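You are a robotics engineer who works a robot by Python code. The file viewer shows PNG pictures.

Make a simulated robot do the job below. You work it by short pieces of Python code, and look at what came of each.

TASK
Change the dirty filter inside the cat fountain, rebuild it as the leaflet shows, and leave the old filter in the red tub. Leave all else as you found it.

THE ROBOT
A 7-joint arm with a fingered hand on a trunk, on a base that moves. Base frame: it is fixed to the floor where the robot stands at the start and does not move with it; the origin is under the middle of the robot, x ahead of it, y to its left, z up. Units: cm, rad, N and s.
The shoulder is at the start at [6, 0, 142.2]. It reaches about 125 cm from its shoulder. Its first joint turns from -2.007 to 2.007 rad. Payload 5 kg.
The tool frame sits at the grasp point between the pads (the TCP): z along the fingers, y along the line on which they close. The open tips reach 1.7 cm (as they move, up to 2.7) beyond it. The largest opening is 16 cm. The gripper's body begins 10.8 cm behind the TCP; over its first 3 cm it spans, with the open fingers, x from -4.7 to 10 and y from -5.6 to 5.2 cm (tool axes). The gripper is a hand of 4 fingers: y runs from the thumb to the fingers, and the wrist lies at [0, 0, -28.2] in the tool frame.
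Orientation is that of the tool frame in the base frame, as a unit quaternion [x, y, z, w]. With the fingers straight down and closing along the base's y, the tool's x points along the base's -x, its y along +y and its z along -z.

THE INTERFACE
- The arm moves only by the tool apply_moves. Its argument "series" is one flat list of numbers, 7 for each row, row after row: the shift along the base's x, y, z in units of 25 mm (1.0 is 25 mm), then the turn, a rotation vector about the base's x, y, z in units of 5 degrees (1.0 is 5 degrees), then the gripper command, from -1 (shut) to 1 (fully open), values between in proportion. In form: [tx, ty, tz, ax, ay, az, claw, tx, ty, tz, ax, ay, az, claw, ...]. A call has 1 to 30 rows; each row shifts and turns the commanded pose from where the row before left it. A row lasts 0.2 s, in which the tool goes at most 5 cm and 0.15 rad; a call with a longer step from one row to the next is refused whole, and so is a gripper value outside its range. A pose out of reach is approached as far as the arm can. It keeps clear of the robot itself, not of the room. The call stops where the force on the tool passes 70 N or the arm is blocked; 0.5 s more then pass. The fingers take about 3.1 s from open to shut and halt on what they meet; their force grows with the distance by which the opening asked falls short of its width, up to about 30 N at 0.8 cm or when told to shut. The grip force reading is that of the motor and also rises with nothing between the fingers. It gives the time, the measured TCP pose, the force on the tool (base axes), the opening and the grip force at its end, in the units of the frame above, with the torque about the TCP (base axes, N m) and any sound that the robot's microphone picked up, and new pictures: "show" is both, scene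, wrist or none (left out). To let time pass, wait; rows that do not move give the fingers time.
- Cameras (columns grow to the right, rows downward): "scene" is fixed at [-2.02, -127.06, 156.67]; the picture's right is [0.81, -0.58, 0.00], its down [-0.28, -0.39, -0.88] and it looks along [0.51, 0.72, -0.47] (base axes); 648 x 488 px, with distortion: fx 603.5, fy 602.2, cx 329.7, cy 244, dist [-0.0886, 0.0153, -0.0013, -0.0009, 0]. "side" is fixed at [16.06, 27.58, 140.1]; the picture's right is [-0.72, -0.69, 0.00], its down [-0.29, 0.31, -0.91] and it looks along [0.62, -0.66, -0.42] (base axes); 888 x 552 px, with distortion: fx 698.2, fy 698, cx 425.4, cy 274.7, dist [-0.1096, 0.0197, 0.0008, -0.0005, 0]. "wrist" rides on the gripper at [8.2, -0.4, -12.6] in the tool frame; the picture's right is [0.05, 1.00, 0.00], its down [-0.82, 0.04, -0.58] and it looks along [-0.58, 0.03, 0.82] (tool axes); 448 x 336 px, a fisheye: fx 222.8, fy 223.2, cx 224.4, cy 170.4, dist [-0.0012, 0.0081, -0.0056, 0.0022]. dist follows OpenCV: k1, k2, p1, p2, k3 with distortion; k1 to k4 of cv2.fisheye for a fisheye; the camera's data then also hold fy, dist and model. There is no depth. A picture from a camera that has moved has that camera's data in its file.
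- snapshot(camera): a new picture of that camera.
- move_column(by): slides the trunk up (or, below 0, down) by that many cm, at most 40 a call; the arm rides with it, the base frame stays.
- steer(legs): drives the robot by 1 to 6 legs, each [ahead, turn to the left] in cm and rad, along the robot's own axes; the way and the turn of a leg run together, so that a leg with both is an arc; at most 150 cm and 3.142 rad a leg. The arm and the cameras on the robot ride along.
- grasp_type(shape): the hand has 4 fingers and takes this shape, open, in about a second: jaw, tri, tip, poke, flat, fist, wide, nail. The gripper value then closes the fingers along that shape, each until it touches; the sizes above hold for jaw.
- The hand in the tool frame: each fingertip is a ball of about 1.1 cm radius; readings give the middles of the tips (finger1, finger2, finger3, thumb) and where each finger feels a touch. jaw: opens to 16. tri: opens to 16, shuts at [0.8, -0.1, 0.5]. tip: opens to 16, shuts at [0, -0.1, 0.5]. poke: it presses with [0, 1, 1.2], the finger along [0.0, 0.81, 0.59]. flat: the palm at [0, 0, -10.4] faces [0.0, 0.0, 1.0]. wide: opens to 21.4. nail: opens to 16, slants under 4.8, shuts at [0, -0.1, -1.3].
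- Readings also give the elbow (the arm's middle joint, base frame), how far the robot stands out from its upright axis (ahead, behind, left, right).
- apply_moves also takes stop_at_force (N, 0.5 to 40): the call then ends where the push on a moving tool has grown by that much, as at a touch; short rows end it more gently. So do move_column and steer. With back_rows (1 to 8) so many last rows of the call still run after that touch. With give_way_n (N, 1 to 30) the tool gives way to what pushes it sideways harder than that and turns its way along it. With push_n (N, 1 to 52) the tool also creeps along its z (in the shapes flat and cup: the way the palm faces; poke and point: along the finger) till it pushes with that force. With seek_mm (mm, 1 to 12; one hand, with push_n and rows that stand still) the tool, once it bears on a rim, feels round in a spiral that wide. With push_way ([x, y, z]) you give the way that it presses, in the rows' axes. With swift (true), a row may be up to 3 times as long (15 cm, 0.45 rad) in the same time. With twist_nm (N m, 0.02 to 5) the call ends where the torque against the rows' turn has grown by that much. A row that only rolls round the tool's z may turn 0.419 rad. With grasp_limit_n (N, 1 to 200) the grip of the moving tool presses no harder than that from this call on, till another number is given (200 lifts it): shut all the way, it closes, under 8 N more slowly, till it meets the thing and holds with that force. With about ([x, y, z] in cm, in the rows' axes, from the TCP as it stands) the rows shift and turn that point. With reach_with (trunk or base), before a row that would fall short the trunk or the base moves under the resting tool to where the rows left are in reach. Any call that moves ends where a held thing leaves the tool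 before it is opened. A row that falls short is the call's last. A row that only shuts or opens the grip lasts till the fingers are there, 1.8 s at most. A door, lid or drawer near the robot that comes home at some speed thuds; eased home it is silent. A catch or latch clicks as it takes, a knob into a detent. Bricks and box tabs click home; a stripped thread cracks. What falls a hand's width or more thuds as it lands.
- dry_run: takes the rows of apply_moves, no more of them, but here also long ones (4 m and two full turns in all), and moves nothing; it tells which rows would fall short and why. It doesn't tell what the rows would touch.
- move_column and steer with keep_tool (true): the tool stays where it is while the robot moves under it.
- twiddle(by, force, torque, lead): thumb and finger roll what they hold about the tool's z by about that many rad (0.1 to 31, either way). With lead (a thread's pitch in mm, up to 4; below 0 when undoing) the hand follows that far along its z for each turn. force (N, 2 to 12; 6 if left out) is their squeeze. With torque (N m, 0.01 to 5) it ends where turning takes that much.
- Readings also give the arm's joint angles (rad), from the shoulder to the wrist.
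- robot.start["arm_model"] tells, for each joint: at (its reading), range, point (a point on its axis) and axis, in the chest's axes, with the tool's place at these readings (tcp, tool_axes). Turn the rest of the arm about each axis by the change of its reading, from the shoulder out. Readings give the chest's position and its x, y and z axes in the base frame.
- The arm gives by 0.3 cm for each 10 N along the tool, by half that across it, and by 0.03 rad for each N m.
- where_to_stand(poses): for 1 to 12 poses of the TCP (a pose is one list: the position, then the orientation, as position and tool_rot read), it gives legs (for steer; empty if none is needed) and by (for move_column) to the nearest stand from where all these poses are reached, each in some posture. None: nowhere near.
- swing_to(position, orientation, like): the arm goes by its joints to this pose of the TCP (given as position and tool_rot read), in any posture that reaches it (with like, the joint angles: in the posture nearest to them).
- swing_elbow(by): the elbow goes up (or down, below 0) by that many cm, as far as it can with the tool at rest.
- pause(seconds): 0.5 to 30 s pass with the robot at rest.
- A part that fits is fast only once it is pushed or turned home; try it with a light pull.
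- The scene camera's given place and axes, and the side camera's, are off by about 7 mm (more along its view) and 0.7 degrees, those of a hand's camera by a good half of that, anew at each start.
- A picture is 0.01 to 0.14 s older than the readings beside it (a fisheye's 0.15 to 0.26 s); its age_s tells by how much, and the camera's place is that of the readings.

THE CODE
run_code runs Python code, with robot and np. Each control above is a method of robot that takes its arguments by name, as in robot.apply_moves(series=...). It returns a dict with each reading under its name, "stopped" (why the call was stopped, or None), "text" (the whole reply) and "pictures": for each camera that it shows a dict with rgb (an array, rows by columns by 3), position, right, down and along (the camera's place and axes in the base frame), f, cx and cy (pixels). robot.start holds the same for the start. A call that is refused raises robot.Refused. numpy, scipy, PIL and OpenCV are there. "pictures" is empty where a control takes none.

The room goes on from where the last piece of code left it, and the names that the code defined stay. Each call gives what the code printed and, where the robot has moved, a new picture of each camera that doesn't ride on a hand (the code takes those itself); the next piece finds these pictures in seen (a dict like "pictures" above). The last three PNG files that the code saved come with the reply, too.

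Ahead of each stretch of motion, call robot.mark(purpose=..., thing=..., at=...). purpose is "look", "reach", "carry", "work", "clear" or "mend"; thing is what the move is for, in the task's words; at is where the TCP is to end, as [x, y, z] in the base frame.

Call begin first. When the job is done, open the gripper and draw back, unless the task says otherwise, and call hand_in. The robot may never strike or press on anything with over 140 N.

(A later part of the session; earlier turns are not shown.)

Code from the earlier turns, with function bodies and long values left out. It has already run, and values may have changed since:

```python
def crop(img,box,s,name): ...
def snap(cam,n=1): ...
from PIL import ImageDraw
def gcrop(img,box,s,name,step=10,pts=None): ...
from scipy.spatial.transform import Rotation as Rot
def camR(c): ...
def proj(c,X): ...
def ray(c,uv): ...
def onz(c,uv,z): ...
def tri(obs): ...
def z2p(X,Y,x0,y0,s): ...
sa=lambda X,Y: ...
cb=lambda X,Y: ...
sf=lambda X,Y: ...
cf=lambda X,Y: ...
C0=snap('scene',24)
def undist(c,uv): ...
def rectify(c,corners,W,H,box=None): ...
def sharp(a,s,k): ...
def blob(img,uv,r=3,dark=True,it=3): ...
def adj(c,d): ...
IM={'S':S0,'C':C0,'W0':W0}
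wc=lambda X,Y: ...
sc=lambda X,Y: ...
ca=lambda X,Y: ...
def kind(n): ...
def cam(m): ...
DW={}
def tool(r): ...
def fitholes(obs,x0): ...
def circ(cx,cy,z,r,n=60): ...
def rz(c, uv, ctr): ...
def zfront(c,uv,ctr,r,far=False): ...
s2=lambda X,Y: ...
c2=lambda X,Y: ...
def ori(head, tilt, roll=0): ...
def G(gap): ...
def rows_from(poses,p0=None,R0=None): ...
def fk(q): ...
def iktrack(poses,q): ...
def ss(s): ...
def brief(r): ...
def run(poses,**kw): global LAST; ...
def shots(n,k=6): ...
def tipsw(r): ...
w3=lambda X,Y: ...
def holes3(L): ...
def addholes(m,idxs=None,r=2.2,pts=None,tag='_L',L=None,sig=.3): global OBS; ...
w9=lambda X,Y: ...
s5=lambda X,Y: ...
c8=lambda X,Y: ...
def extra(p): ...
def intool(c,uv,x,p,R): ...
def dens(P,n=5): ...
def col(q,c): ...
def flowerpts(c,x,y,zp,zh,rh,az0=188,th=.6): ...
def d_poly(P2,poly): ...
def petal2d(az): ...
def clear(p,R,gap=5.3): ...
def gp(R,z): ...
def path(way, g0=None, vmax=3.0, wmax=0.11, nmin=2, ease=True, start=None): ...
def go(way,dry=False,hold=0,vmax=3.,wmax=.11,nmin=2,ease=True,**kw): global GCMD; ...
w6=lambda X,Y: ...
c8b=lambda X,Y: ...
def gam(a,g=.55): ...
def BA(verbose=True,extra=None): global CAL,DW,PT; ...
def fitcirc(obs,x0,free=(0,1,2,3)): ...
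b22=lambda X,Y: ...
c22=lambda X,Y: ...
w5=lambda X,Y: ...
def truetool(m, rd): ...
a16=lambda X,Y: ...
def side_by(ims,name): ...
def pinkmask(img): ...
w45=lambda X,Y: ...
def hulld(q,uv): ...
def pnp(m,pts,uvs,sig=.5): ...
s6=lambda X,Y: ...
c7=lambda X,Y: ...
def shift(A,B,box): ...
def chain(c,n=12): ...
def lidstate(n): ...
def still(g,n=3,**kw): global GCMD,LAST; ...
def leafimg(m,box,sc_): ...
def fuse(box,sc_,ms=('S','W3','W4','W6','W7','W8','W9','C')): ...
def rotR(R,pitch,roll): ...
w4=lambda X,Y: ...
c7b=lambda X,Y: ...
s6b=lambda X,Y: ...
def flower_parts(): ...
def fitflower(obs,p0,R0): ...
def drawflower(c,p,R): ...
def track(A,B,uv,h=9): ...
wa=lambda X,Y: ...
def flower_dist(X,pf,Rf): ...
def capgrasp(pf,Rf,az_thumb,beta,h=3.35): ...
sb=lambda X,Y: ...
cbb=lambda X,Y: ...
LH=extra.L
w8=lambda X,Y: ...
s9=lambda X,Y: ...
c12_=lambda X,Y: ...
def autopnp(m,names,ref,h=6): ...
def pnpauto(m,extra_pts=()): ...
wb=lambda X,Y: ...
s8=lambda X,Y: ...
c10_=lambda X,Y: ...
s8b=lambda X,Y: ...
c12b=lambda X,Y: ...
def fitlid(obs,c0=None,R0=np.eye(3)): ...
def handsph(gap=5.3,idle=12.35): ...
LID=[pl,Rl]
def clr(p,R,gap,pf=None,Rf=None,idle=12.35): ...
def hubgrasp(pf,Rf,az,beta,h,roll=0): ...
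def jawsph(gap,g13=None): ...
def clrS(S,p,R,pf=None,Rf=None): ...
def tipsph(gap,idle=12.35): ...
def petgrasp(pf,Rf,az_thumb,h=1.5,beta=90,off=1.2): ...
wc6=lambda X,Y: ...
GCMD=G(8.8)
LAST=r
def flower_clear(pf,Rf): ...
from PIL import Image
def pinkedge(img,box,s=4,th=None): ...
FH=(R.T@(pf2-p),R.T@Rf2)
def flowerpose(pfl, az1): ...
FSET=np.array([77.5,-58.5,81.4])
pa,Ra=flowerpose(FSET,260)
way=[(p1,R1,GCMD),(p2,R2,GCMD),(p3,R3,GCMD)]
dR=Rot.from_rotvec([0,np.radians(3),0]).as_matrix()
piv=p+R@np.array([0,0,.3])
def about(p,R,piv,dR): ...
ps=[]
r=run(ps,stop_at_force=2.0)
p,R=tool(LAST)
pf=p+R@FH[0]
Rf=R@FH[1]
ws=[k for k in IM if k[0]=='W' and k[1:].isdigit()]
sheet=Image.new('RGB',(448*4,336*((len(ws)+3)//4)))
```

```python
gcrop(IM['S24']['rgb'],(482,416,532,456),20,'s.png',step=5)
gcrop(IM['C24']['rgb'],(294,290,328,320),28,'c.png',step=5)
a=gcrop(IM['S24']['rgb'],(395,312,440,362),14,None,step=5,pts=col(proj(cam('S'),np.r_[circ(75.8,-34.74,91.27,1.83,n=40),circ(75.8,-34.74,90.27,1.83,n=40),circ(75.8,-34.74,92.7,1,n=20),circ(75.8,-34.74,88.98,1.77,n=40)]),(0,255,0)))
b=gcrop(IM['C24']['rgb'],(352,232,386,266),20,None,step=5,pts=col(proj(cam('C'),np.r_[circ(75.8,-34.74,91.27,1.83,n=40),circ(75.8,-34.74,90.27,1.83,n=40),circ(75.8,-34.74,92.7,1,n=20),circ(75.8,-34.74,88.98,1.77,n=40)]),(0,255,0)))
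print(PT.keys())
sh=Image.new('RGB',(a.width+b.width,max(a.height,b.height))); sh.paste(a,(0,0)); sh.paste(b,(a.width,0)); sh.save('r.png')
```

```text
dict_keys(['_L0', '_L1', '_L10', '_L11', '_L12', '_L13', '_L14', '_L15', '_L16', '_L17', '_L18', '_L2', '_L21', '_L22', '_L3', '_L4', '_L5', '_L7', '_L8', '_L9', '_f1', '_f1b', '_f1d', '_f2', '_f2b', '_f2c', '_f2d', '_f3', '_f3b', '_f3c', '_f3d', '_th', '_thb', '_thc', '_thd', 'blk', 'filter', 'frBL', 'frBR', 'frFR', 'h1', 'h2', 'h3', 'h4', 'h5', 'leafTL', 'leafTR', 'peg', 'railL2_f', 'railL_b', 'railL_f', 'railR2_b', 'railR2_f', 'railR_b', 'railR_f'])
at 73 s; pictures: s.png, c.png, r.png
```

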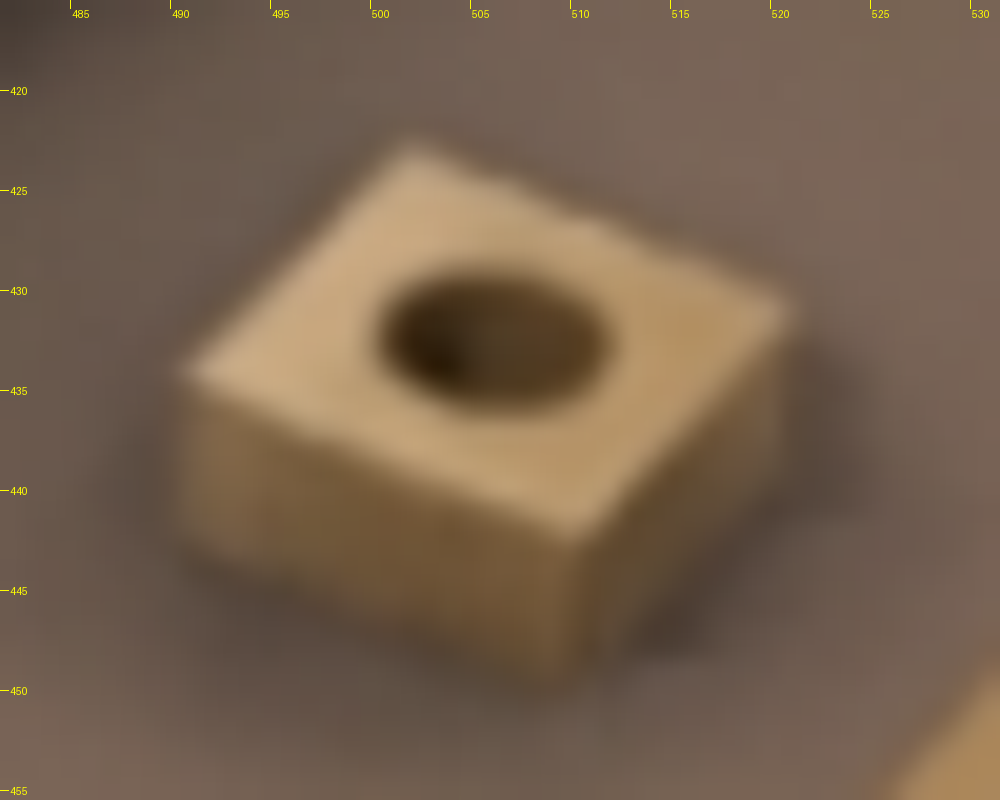

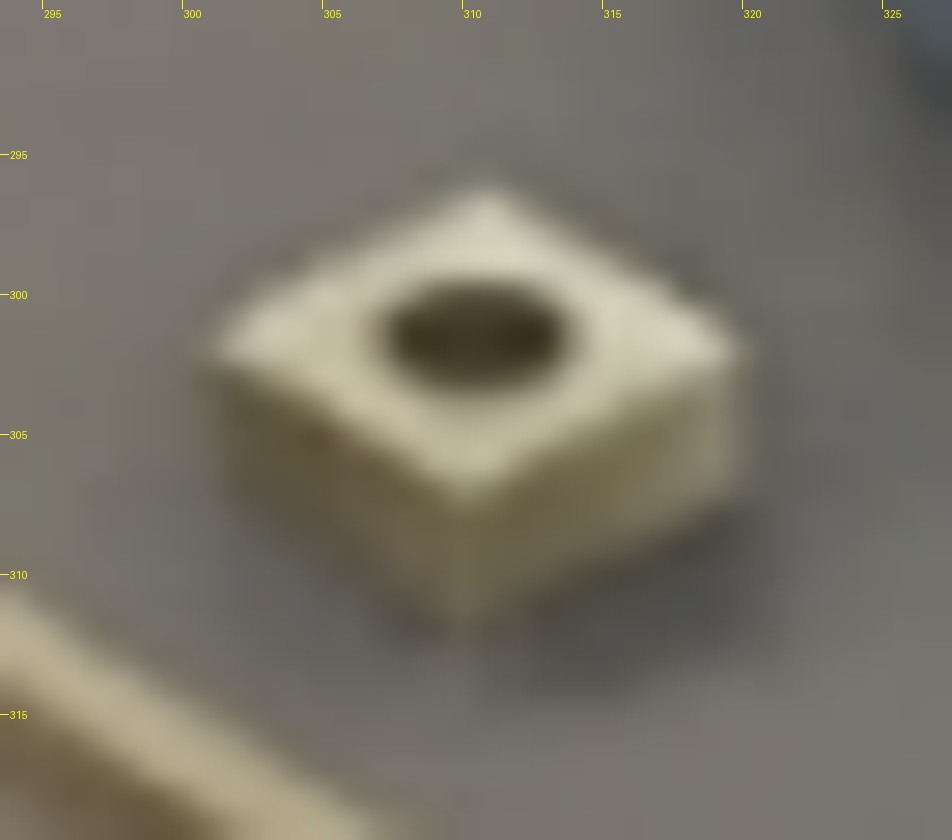

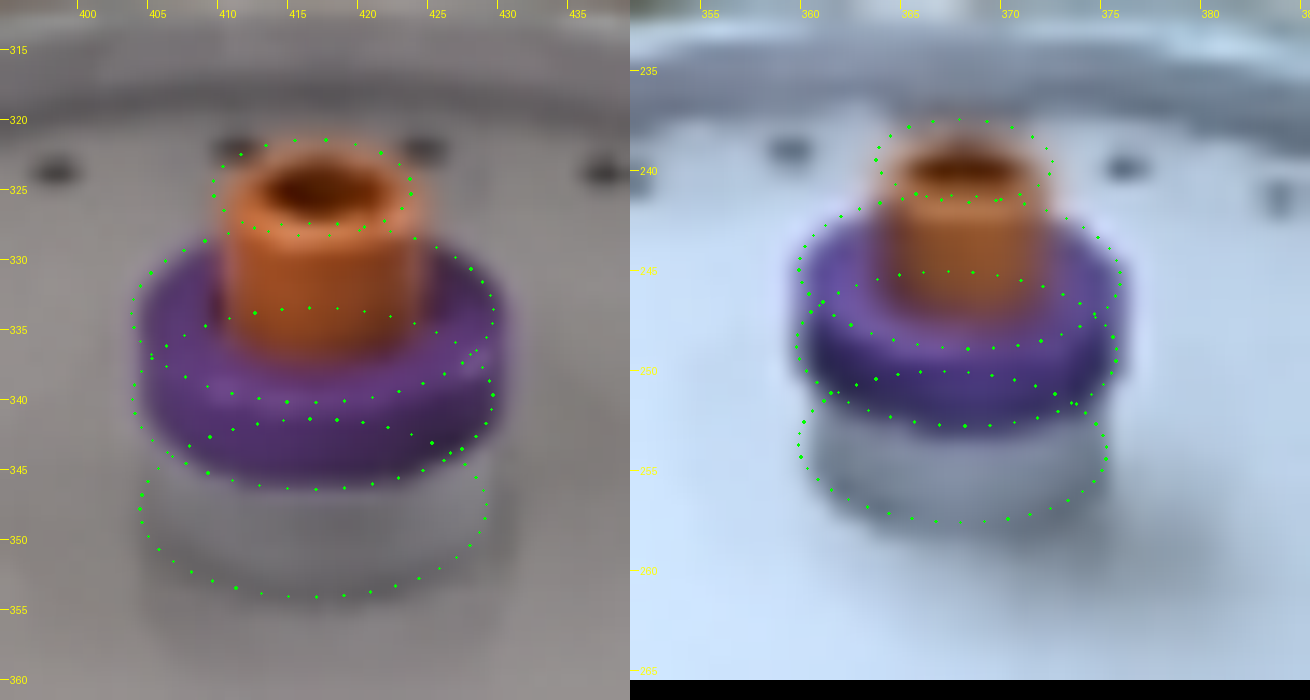

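```python
cS=[z2p(X,Y,482,416,20) for X,Y in[(412,142),(795,305),(572,545),(182,370)]]
cC=[z2p(X,Y,294,290,28) for X,Y in[(745,350),(468,500),(208,355),(488,185)]]
BK=np.array([tri([(cam('S'),a),(cam('C'),b)])[0] for a,b in zip(cS,cC)]); print(BK,np.linalg.norm(BK-np.roll(BK,1,0),axis=1))
print(onz(cam('S'),np.array(cS),82.25)); print(tri([(cam('S'),z2p(495,342,482,416,20)),(cam('C'),z2p(477,337,294,290,28))]))
print('pipe',tri([(cam('S'),z2p(324,192,395,312,14)),(cam('C'),z2p(963-630,170,352,232,20))]))
RING=np.array([75.75,-34.8,90.7])
p,R=tool(LAST)
Rg=ori(8,90)
pg=RING+[0,0,.55]+Rg@np.array([0,.1,0])
way=[(p+[0,0,7],R,G(11.5)),(np.array([76.3,-52,97]),ori(-2,85),G(9)),(pg+[0,-1.5,6],ori(7,89),G(6.5)),(pg+[0,0,3.0],Rg,G(6))]
ps=go(way,dry=True,vmax=3)
for (q,Q,g),(qq,e) in zip(ps,iktrack(ps,LAST['joint angles'])): print(q.round(1),clrS(tipsph((g+1)*8),q,Q,FSET,np.eye(3)),qq.round(2),round(e,2))
print(clrS(tipsph(3.5,10.4),pg,Rg))
```

```text
[[ 61.302 -36.453  82.279]
 [ 58.374 -36.86   82.218]
 [ 57.951 -33.871  82.124]
 [ 60.9   -33.406  82.313]] [3.074 2.956 3.02  2.992]
[[ 61.368 -36.509  82.25 ]
 [ 58.371 -36.836  82.25 ]
 [ 57.919 -33.771  82.25 ]
 [ 60.948 -33.471  82.25 ]]
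(array([ 59.61 , -35.124,  82.277]), [array([-0.091, -0.133]), array([-0.063,  0.072])])
pipe (array([ 75.717, -34.825,  92.645]), [array([0.005, 0.01 ]), array([ 0.004, -0.006])])
16 every row is in reach
[ 77.1 -59.8  85. ] {'bowl': 6.61, 'lid': 7.45, 'ring': 14.97, 'pipe': 15.76, 'petal': -0.3, 'cap': 0.81, 'hub': 1.06} [ 1.04  1.78  1.17  0.67  1.8  -1.   -1.78] 0.0
[ 77.1 -59.8  86.8] {'bowl': 7.01, 'lid': 7.77, 'ring': 15.02, 'pipe': 15.77, 'petal': 1.18, 'cap': 1.64, 'hub': 2.78} [ 1.06  1.75  1.17  0.71  1.79 -1.01 -1.76] 0.0
[ 77.1 -59.8  88.8] {'bowl': 7.27, 'lid': 8.11, 'ring': 15.3, 'pipe': 15.87, 'petal': 3.17, 'cap': 3.32, 'hub': 4.65} [ 1.07  1.73  1.18  0.76  1.79 -1.02 -1.73] 0.0
[ 77.1 -59.8  90.7] {'bowl': 6.93, 'lid': 7.78, 'ring': 15.31, 'pipe': 16.06, 'petal': 5.13, 'cap': 5.06, 'hub': 6.55} [ 1.09  1.7   1.18  0.79  1.79 -1.04 -1.72] 0.0
[ 76.9 -58.8  92.9] {'bowl': 6.63, 'lid': 7.37, 'ring': 14.59, 'pipe': 15.35, 'petal': 7.32, 'cap': 7.15, 'hub': 8.76} [ 1.1   1.67  1.18  0.84  1.79 -1.07 -1.72] 0.0
[ 76.7 -56.6  95. ] {'bowl': 6.04, 'lid': 6.54, 'ring': 13.0, 'pipe': 13.52, 'petal': 9.44, 'cap': 8.13, 'hub': 10.29} [ 1.12  1.63  1.18  0.93  1.78 -1.1  -1.69] 0.0
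[ 76.4 -53.8  96.6] {'bowl': 5.6, 'lid': 5.84, 'ring': 11.11, 'pipe': 11.38, 'petal': 10.99, 'cap': 9.16, 'hub': 11.69} [ 1.13  1.59  1.18  1.02  1.77 -1.12 -1.65] 0.0
[ 76.3 -51.2  97. ] {'bowl': 5.32, 'lid': 5.16, 'ring': 9.23, 'pipe': 9.31, 'petal': 11.45, 'cap': 9.65, 'hub': 12.15} [ 1.13  1.58  1.17  1.09  1.76 -1.13 -1.63] 0.0
[ 76.1 -48.3  97.1] {'bowl': 5.55, 'lid': 5.06, 'ring': 7.09, 'pipe': 6.92, 'petal': 11.6, 'cap': 10.32, 'hub': 12.5} [ 1.13  1.56  1.17  1.15  1.75 -1.13 -1.59] 0.0
[ 76.  -45.2  97.2] {'bowl': 6.89, 'lid': 6.17, 'ring': 5.21, 'pipe': 4.59, 'petal': 12.02, 'cap': 11.87, 'hub': 13.58} [ 1.13  1.55  1.16  1.22  1.74 -1.14 -1.54] 0.0
[ 75.9 -42.2  97.2] {'bowl': 5.91, 'lid': 5.97, 'ring': 4.02, 'pipe': 2.97, 'petal': 13.1, 'cap': 12.51, 'hub': 14.74} [ 1.12  1.54  1.16  1.28  1.72 -1.14 -1.5 ] 0.0
[ 75.8 -39.5  97.2] {'bowl': 5.54, 'lid': 5.2, 'ring': 3.93, 'pipe': 2.57, 'petal': 14.0, 'cap': 13.22, 'hub': 15.24} [ 1.11  1.53  1.15  1.32  1.71 -1.14 -1.47] 0.0
[ 75.8 -37.5  97.2] {'bowl': 5.95, 'lid': 5.4, 'ring': 3.94, 'pipe': 2.79, 'petal': 14.37, 'cap': 13.99, 'hub': 15.82} [ 1.1   1.53  1.15  1.35  1.71 -1.15 -1.46] 0.0
[ 75.8 -36.2  97.2] {'bowl': 6.58, 'lid': 5.93, 'ring': 4.11, 'pipe': 3.27, 'petal': 14.65, 'cap': 14.56, 'hub': 16.25} [ 1.09  1.53  1.15  1.36  1.71 -1.16 -1.45] 0.0
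[ 75.8 -35.4  95.8] {'bowl': 6.07, 'lid': 4.76, 'ring': 3.15, 'pipe': 2.51, 'petal': 13.6, 'cap': 13.87, 'hub': 15.38} [ 1.07  1.54  1.14  1.36  1.69 -1.15 -1.45] 0.0
[ 75.8 -34.9  94.2] {'bowl': 5.38, 'lid': 3.2, 'ring': 2.04, 'pipe': 1.98, 'petal': 12.39, 'cap': 13.01, 'hub': 14.32} [ 1.06  1.56  1.13  1.35  1.68 -1.15 -1.45] 0.0
{'bowl': 0.6, 'lid': 0.23, 'ring': -0.39, 'pipe': 0.51}
at 73 s; pictures: scene, side
```

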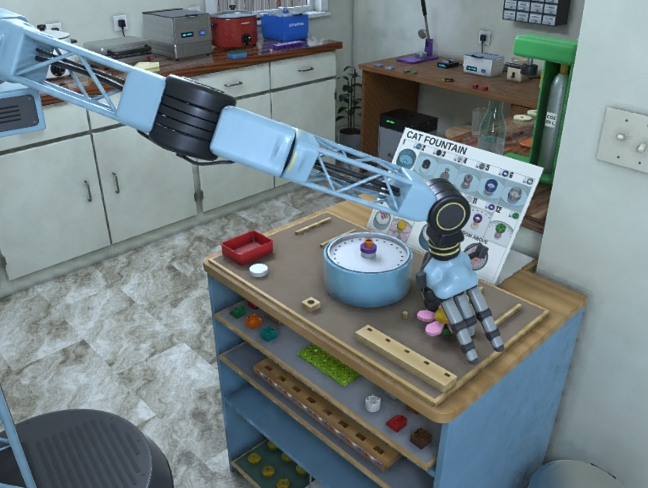

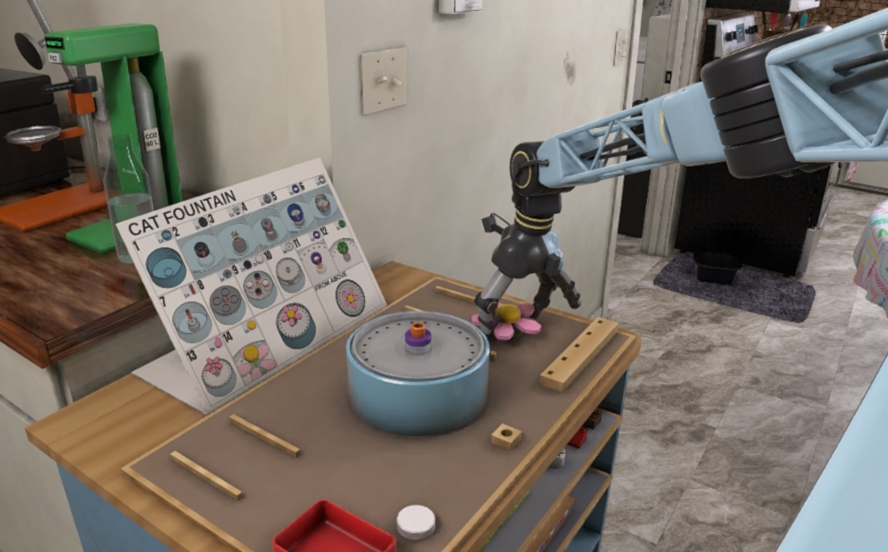

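```python
robot.mark(purpose='clear',thing='flower (hub, petals and cap)',at=[77.1,-59.8,90.5])
r=still(G(11.5),1,grasp_limit_n=7)
shots(25,3)
Rf=Rot.from_rotvec([0,0,0]).as_matrix()@(Ra@FH[1]); pf=FSET
gcrop(IM['W25']['rgb'],(100,40,330,260),4,'w.png',step=20,pts=drawflower(cam('W25'),pf,Rf))
gcrop(IM['S25']['rgb'],(460,280,580,360),8,'s.png',pts=drawflower(cam('S'),pf,Rf))
gcrop(IM['C25']['rgb'],(400,290,500,370),9,'c.png',pts=drawflower(cam('C'),pf,Rf))
```

```text
stopped : None | t : 74.0 | position : [77.09, -59.81, 83.49] | tool_rot : [0.993, -0.088, 0.084, 0.006] | wrist_force : [-0.5, 0.6, 0.1] | mean force : [0.02, -0.15, -0.21] | torque : [0.02, -0.01, -0.03] | finger_gap : 11.67 | grasp_force : 0.0 | fingertips : [[3.02, 12.38, -1.42], [-0.01, 6.72, 0.74], [-3.02, 12.48, -1.45], [-0.04, -7.06, 0.4]] | joint angles : [1.016, 1.803, 1.175, 0.618, 1.805, -0.99, -1.808] | joints allow a turn about the tool's z of : [4.887, -1.047] | chest position : [0.06, -0.03, 142.31] |
at 74 s; pictures: scene, side, w.png, s.png, c.png
```

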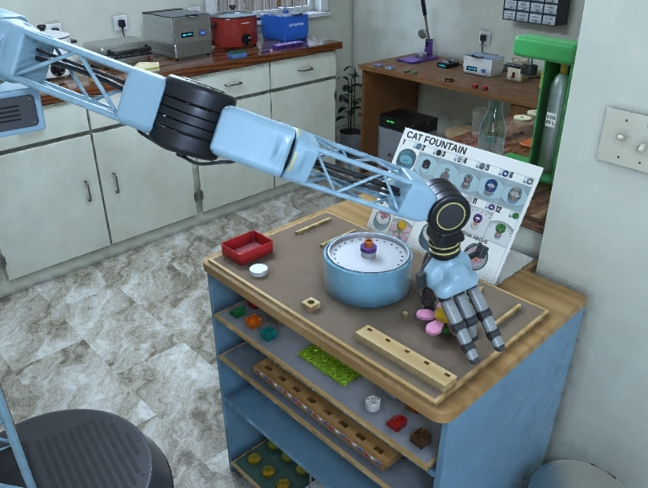

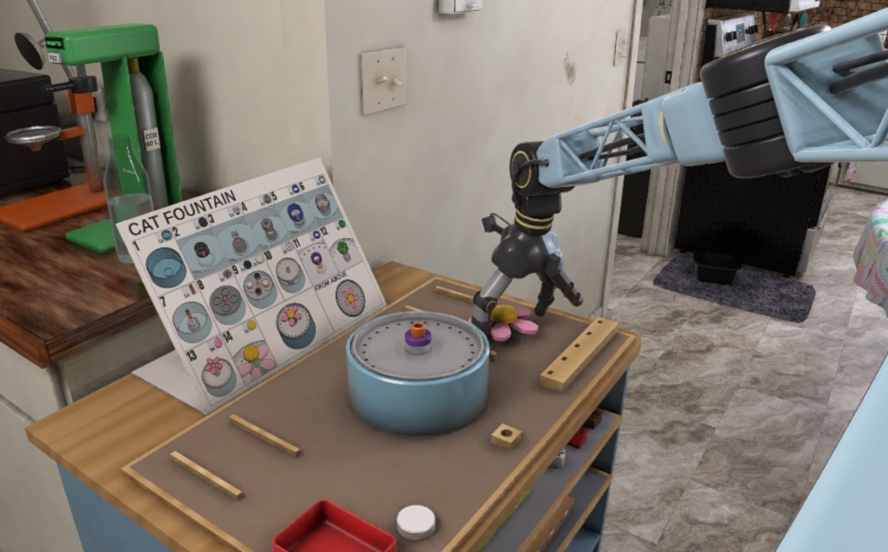

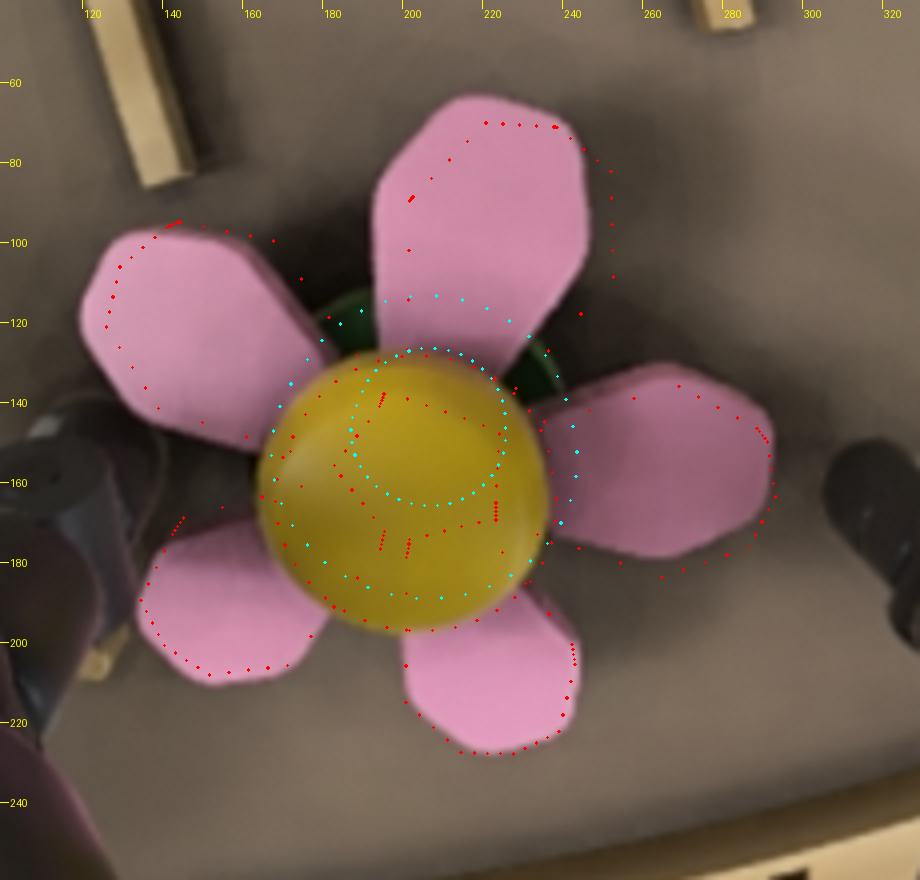

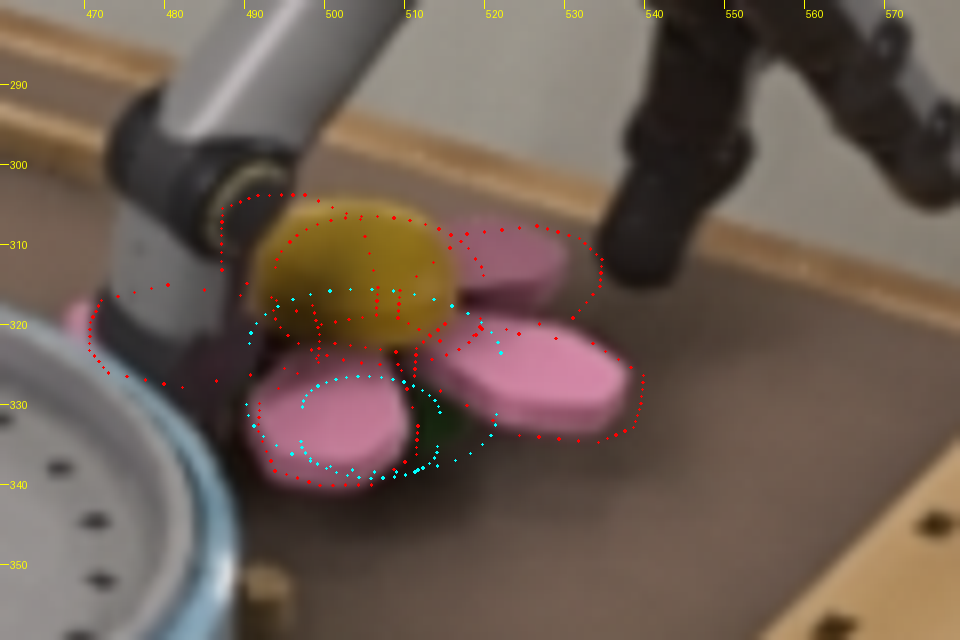

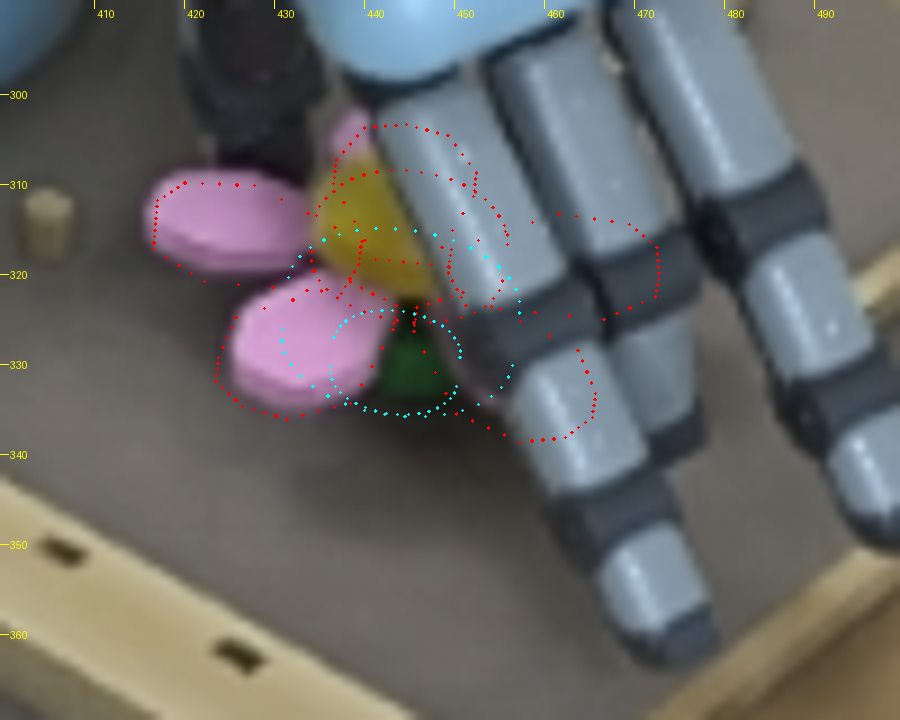

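```python
p,R=tool(LAST)
way=[(p+[.1,.45,.6],R,G(11.5)),(p+[.1,.45,5],R,G(11.5)),(np.array([76.5,-54,95.5]),ori(-4,84),G(9.5)),(pg+[0,-3,6],ori(7,89),G(6.5)),(pg+[0,0,2.6],Rg,G(5.6))]
ps=path(way,vmax=3)
k=[i for i,(q,Q,g) in enumerate(ps) if q[2]>90][0]
robot.mark(purpose='reach',thing='purple ring',at=[float(v) for v in pg])
r=go(way,vmax=3,hold=2,grasp_limit_n=20)
shots(26,4)
RINGPTS=lambda c:np.r_[circ(c[0],c[1],c[2]+.5,1.83,n=40),circ(c[0],c[1],c[2]-.5,1.83,n=40),circ(c[0]-.03,c[1]-.02,92.66,1,n=20)]
try: pnpauto('W26')
except Exception as e: print(e)
gcrop(IM['W26']['rgb'],(0,0,448,336),2.6,'w.png',step=20,pts=col(proj(cam('W26'),RINGPTS(RING)),(0,255,0)))
gcrop(IM['S26']['rgb'],(340,250,560,380),5,'s.png')
gcrop(IM['C26']['rgb'],(320,190,490,350),6,'c.png')
print(truetool('W26',LAST))
```

```text
stopped : None | t : 77.8 | position : [75.8, -34.93, 94.11] | tool_rot : [0.998, 0.068, -0.001, 0.002] | wrist_force : [-0.5, 0.4, 0.2] | mean force : [0.37, -0.09, -0.76] | torque : [-0.01, 0.05, 0.0] | finger_gap : 5.6 | grasp_force : 0.1 | fingertips : [[3.0, 12.45, -1.49], [-0.04, 3.78, 0.6], [-3.02, 12.48, -1.45], [0.04, -4.08, 0.39]] | joint angles : [1.038, 1.534, 1.086, 1.34, 1.728, -1.112, -1.45] | joints allow a turn about the tool's z of : [4.887, -1.396] | chest position : [0.06, -0.02, 142.31] | 
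  err to goal [ 0.036 -0.031  0.26 ] [-0.237  0.098 -0.204]
operands could not be broadcast together with shapes (1,0) (3,) 
(array([ 75.8 , -34.93,  94.11]), array([[ 0.991,  0.136, -0.002],
       [ 0.136, -0.991, -0.004],
       [-0.002,  0.004, -1.   ]]))
at 78 s; pictures: scene, side, w.png, s.png, c.png
```

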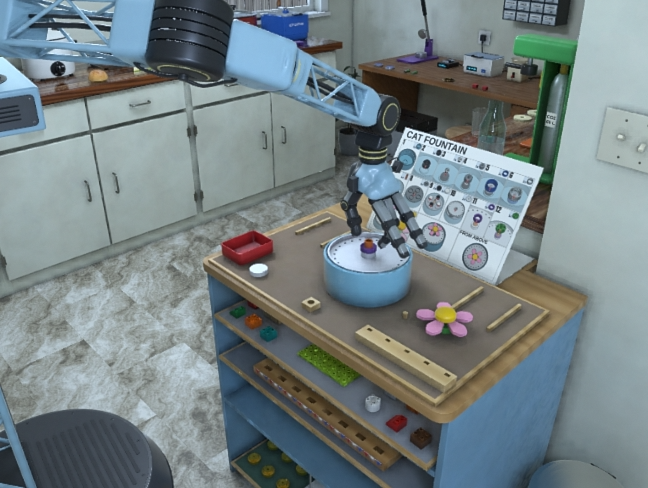

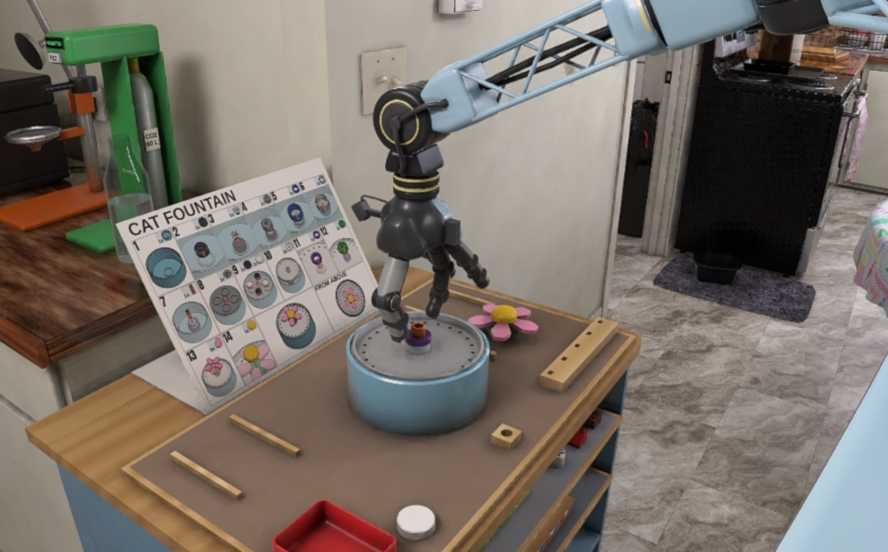

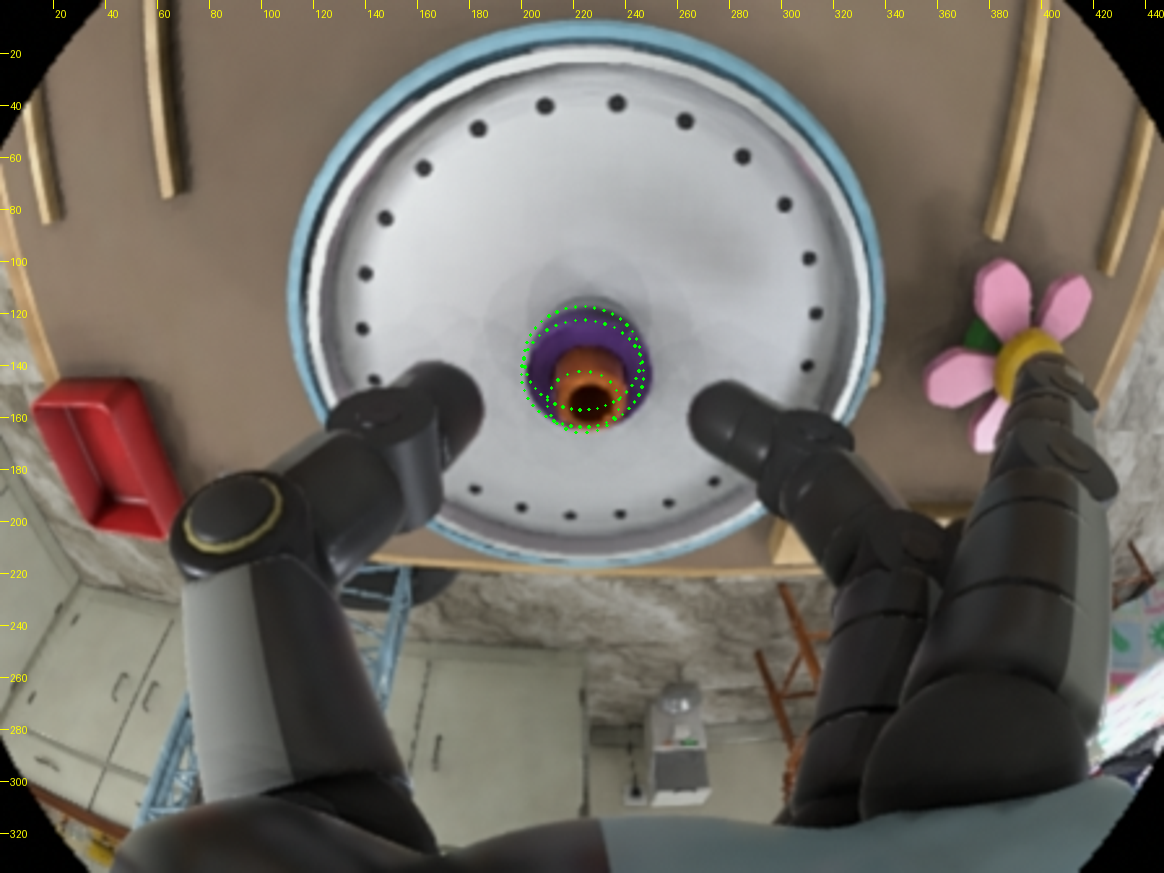

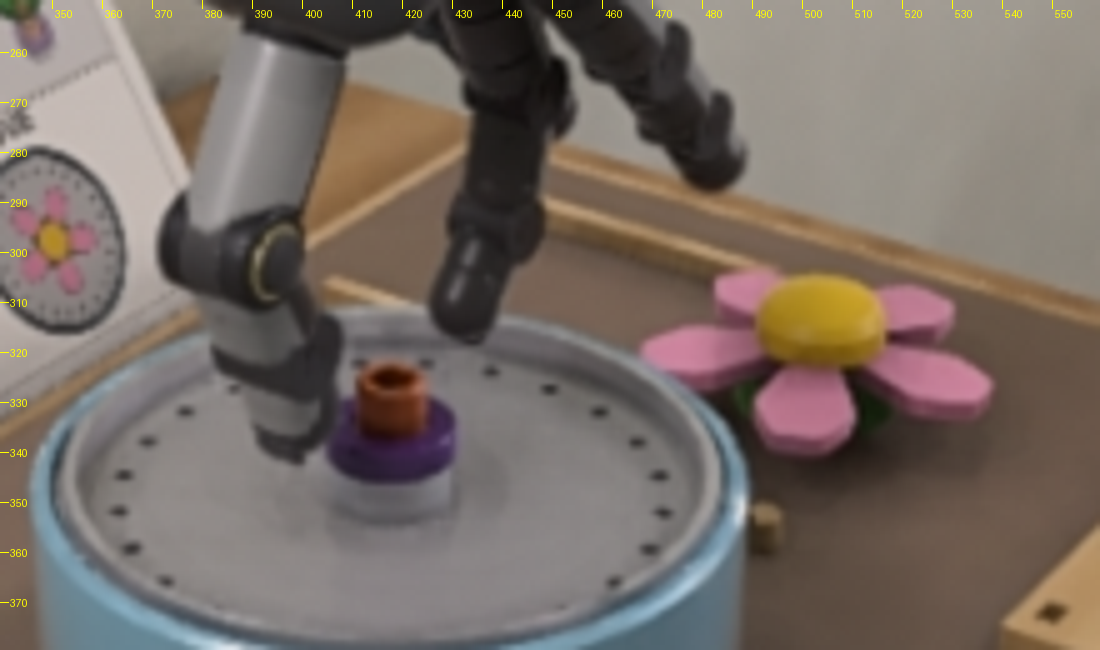

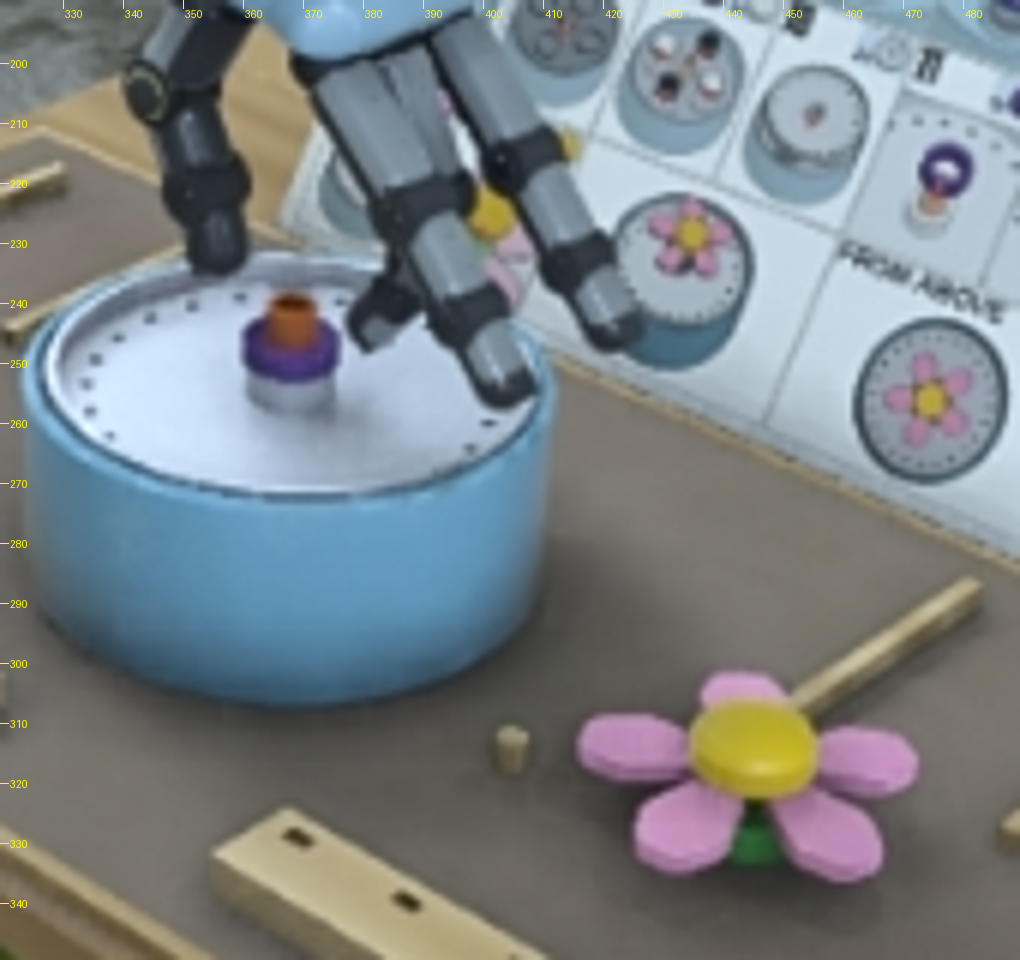

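```python
print(LID)
DW.pop('W26',None)
gcrop(gam(IM['W26']['rgb'],.7) if 'gam' in globals() else IM['W26']['rgb'],(150,105,300,185),8,'w.png')
```

```text
[array([ 75.72 , -34.616,  88.993]), array([[ 0.998,  0.049,  0.044],
       [-0.049,  0.999, -0.017],
       [-0.044,  0.015,  0.999]])]
at 78 s; pictures: w.png
```

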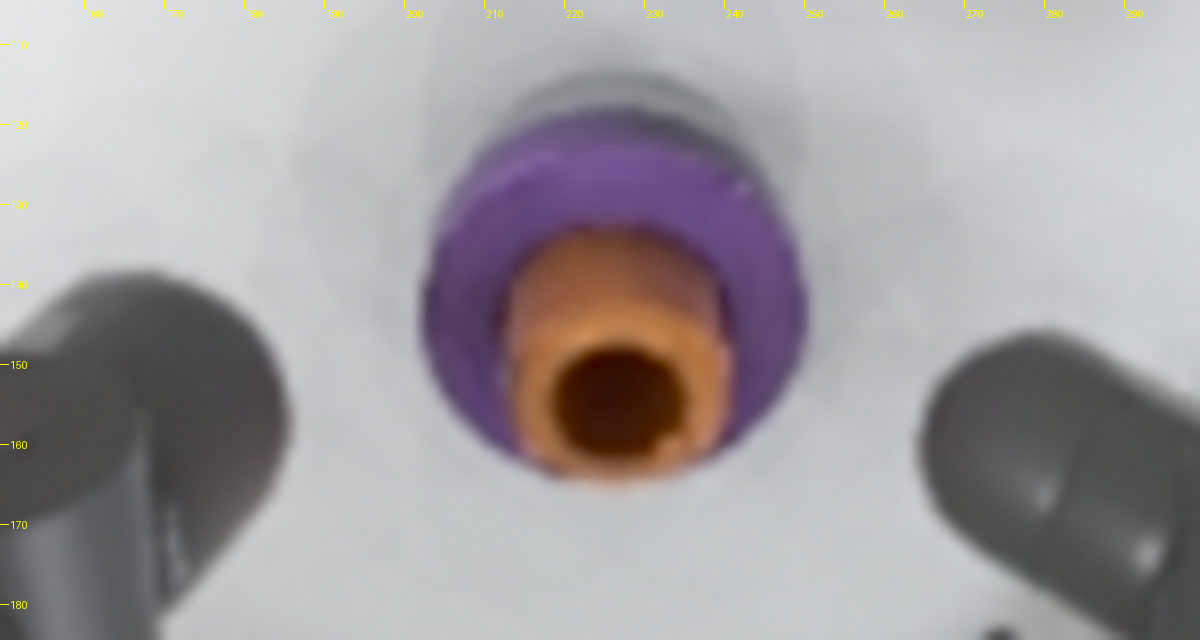

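```python
def holesin(m,c,L,rad=3,key=None):
    a=LH[4]+np.arange(24)*np.pi/12; P=L[0]+np.c_[LH[3]*np.cos(a),LH[3]*np.sin(a),np.zeros(24)]@L[1].T
    I=IM[m]['rgb']; g=I.astype(float).mean(2); out=[]
    from scipy.ndimage import gaussian_filter as gf
    d=gf(g,3)-gf(g,.9)
    for q in proj(c,P):
        x,y=np.round(q).astype(int)
        if not(8<x<g.shape[1]-8 and 8<y<g.shape[0]-8): continue
        w=d[y-rad:y+rad+1,x-rad:x+rad+1]; j,i=np.unravel_index(w.argmax(),w.shape); u=np.array([x-rad+i,y-rad+j])
        ringv=[g[int(round(u[1]+4*np.sin(t))),int(round(u[0]+4*np.cos(t)))] for t in np.arange(8)*np.pi/4]
        if w.max()>10 and np.sort(ringv)[1]>g[u[1],u[0]]+18: out.append(blob(I,u,2.5))
    return np.array(out)
hW=holesin('W26',cam('W26'),LID,5); hS=holesin('S26',cam('S'),LID,2); hC=holesin('C26',cam('C'),LID,2); print(len(hW),len(hS),len(hC))
LW=fitlid([(cam('W26'),hW)],LID[0],LID[1]); LS=fitlid([(cam('S'),hS),(cam('C'),hC)],LID[0],LID[1]); print(LW); print(LS)
top=[z2p(X,Y,150,105,8) for X,Y in[(421,315),(440,385),(490,440),(545,474),(700,463),(765,415),(800,355),(808,310),(790,245),(435,250)]]
print(fitcirc([(cam('W26'),top)],[75.75,-34.8,91.2,1.83],(0,1,3)))
bore=[z2p(X,Y,150,105,8) for X,Y in[(552,400),(617,345),(685,400),(617,460),(572,362),(665,362),(572,442)]]
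print(fitcirc([(cam('W26'),bore)],[75.75,-34.8,92.66,.6],(0,1,3)))
print(fitcirc([(cam('W26'),[z2p(X,Y,150,105,8) for X,Y in[(612,107),(540,120),(690,125)]])],[75.75,-34.95,90.2,1.83],(0,)))
p,R=tool(LAST); T=np.array(LAST['fingertips']); print(proj(cam('W26'),p+T[[1,3]]@R.T), z2p(1005,425,150,105,8))
```

```text
20 15 13
(array([ 75.791, -35.057,  88.93 ]), array([[ 0.999,  0.036, -0.001],
       [-0.036,  0.999, -0.002],
       [ 0.001,  0.002,  1.   ]]), np.float64(0.153447750523938))
(array([ 75.651, -34.797,  88.88 ]), array([[ 0.999,  0.037,  0.003],
       [-0.037,  0.999, -0.011],
       [-0.003,  0.011,  1.   ]]), np.float64(6.215971404905815))
(array([ 75.75 , -35.013,  91.2  ,   1.875]), array([-0. ,  0.1,  0.3, -0.4,  0. ,  0.1,  0. , -0.2,  0.1, -0.1]))
(array([ 75.733, -35.041,  92.66 ,   0.602]), array([ 0. , -0.1,  0. , -0.1, -0. ,  0.1,  0.1]))
(array([ 75.74, -34.95,  90.2 ,   1.83]), array([-0.1,  0.1, -0. ]))
[[278.76  164.03 ]
 [166.46  158.587]] [275.125 157.625]
at 78 s; pictures: none, as the robot has not moved
```

```python
Rg=ori(8,90)@Rot.from_rotvec([np.radians(-2),0,0]).as_matrix()
RINGr=np.array([75.75,-35.01,90.72])
pg=RINGr-Rg@np.array([0,-.05,.5]); print(pg)
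robot.mark(purpose='reach',thing='purple ring',at=[float(v) for v in pg])
r=go([(pg+[0,0,.1],Rg,G(4.8))],vmax=.9,nmin=4,hold=1)
p,R=tool(LAST)
r=run([(pg,Rg,G(4.3)),(pg,Rg,G(2.9))],grasp_limit_n=12); GCMD=G(2.9)
shots(27,3)
gcrop(gam(IM['W27']['rgb'],.7),(130,90,320,220),6,'w.png')
gcrop(IM['S27']['rgb'],(370,290,500,380),8,'s.png')
gcrop(IM['C27']['rgb'],(330,215,430,285),10,'c.png')
```

```text
[ 75.755 -35.042  91.221]
stopped : None | t : 79.2 | position : [75.78, -35.03, 91.24] | tool_rot : [0.997, 0.07, 0.0, 0.014] | wrist_force : [0.0, -0.6, -0.3] | torque : [-0.01, 0.0, 0.03] | finger_gap : 4.7 | grasp_force : 0.2 | fingertips : [[2.93, 12.32, -1.34], [0.01, 3.41, 0.64], [-2.93, 12.2, -1.17], [-0.06, -3.72, 0.46]] | joint angles : [1.021, 1.559, 1.052, 1.326, 1.689, -1.079, -1.433] | joints allow a turn about the tool's z of : [4.538, -1.571] | chest position : [0.05, -0.02, 142.31] | 
  err to goal [ 0.025  0.012 -0.081] [0.379 0.167 0.03 ]
stopped : None | t : 80.7 | position : [75.73, -34.99, 91.2] | tool_rot : [0.997, 0.07, 0.003, 0.016] | wrist_force : [0.0, -0.1, -0.2] | torque : [0.05, 0.01, -0.02] | finger_gap : 3.45 | grasp_force : 12.0 | fingertips : [[2.98, 11.31, -0.46], [-0.01, 2.61, 0.51], [-2.99, 11.18, -0.39], [-0.07, -2.99, 0.4]] | touch : [None, [0.0, 1.82, 0.54], None, [-0.12, -2.07, 0.43]] | joint angles : [1.025, 1.555, 1.049, 1.337, 1.681, -1.07, -1.422] | joints allow a turn about the tool's z of : [4.887, -1.571] | chest position : [0.06, -0.02, 142.31] | 
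  err to goal [-0.025  0.052 -0.021] [ 0.175 -0.192  0.036]
at 81 s; pictures: scene, side, w.png, s.png, c.png
```

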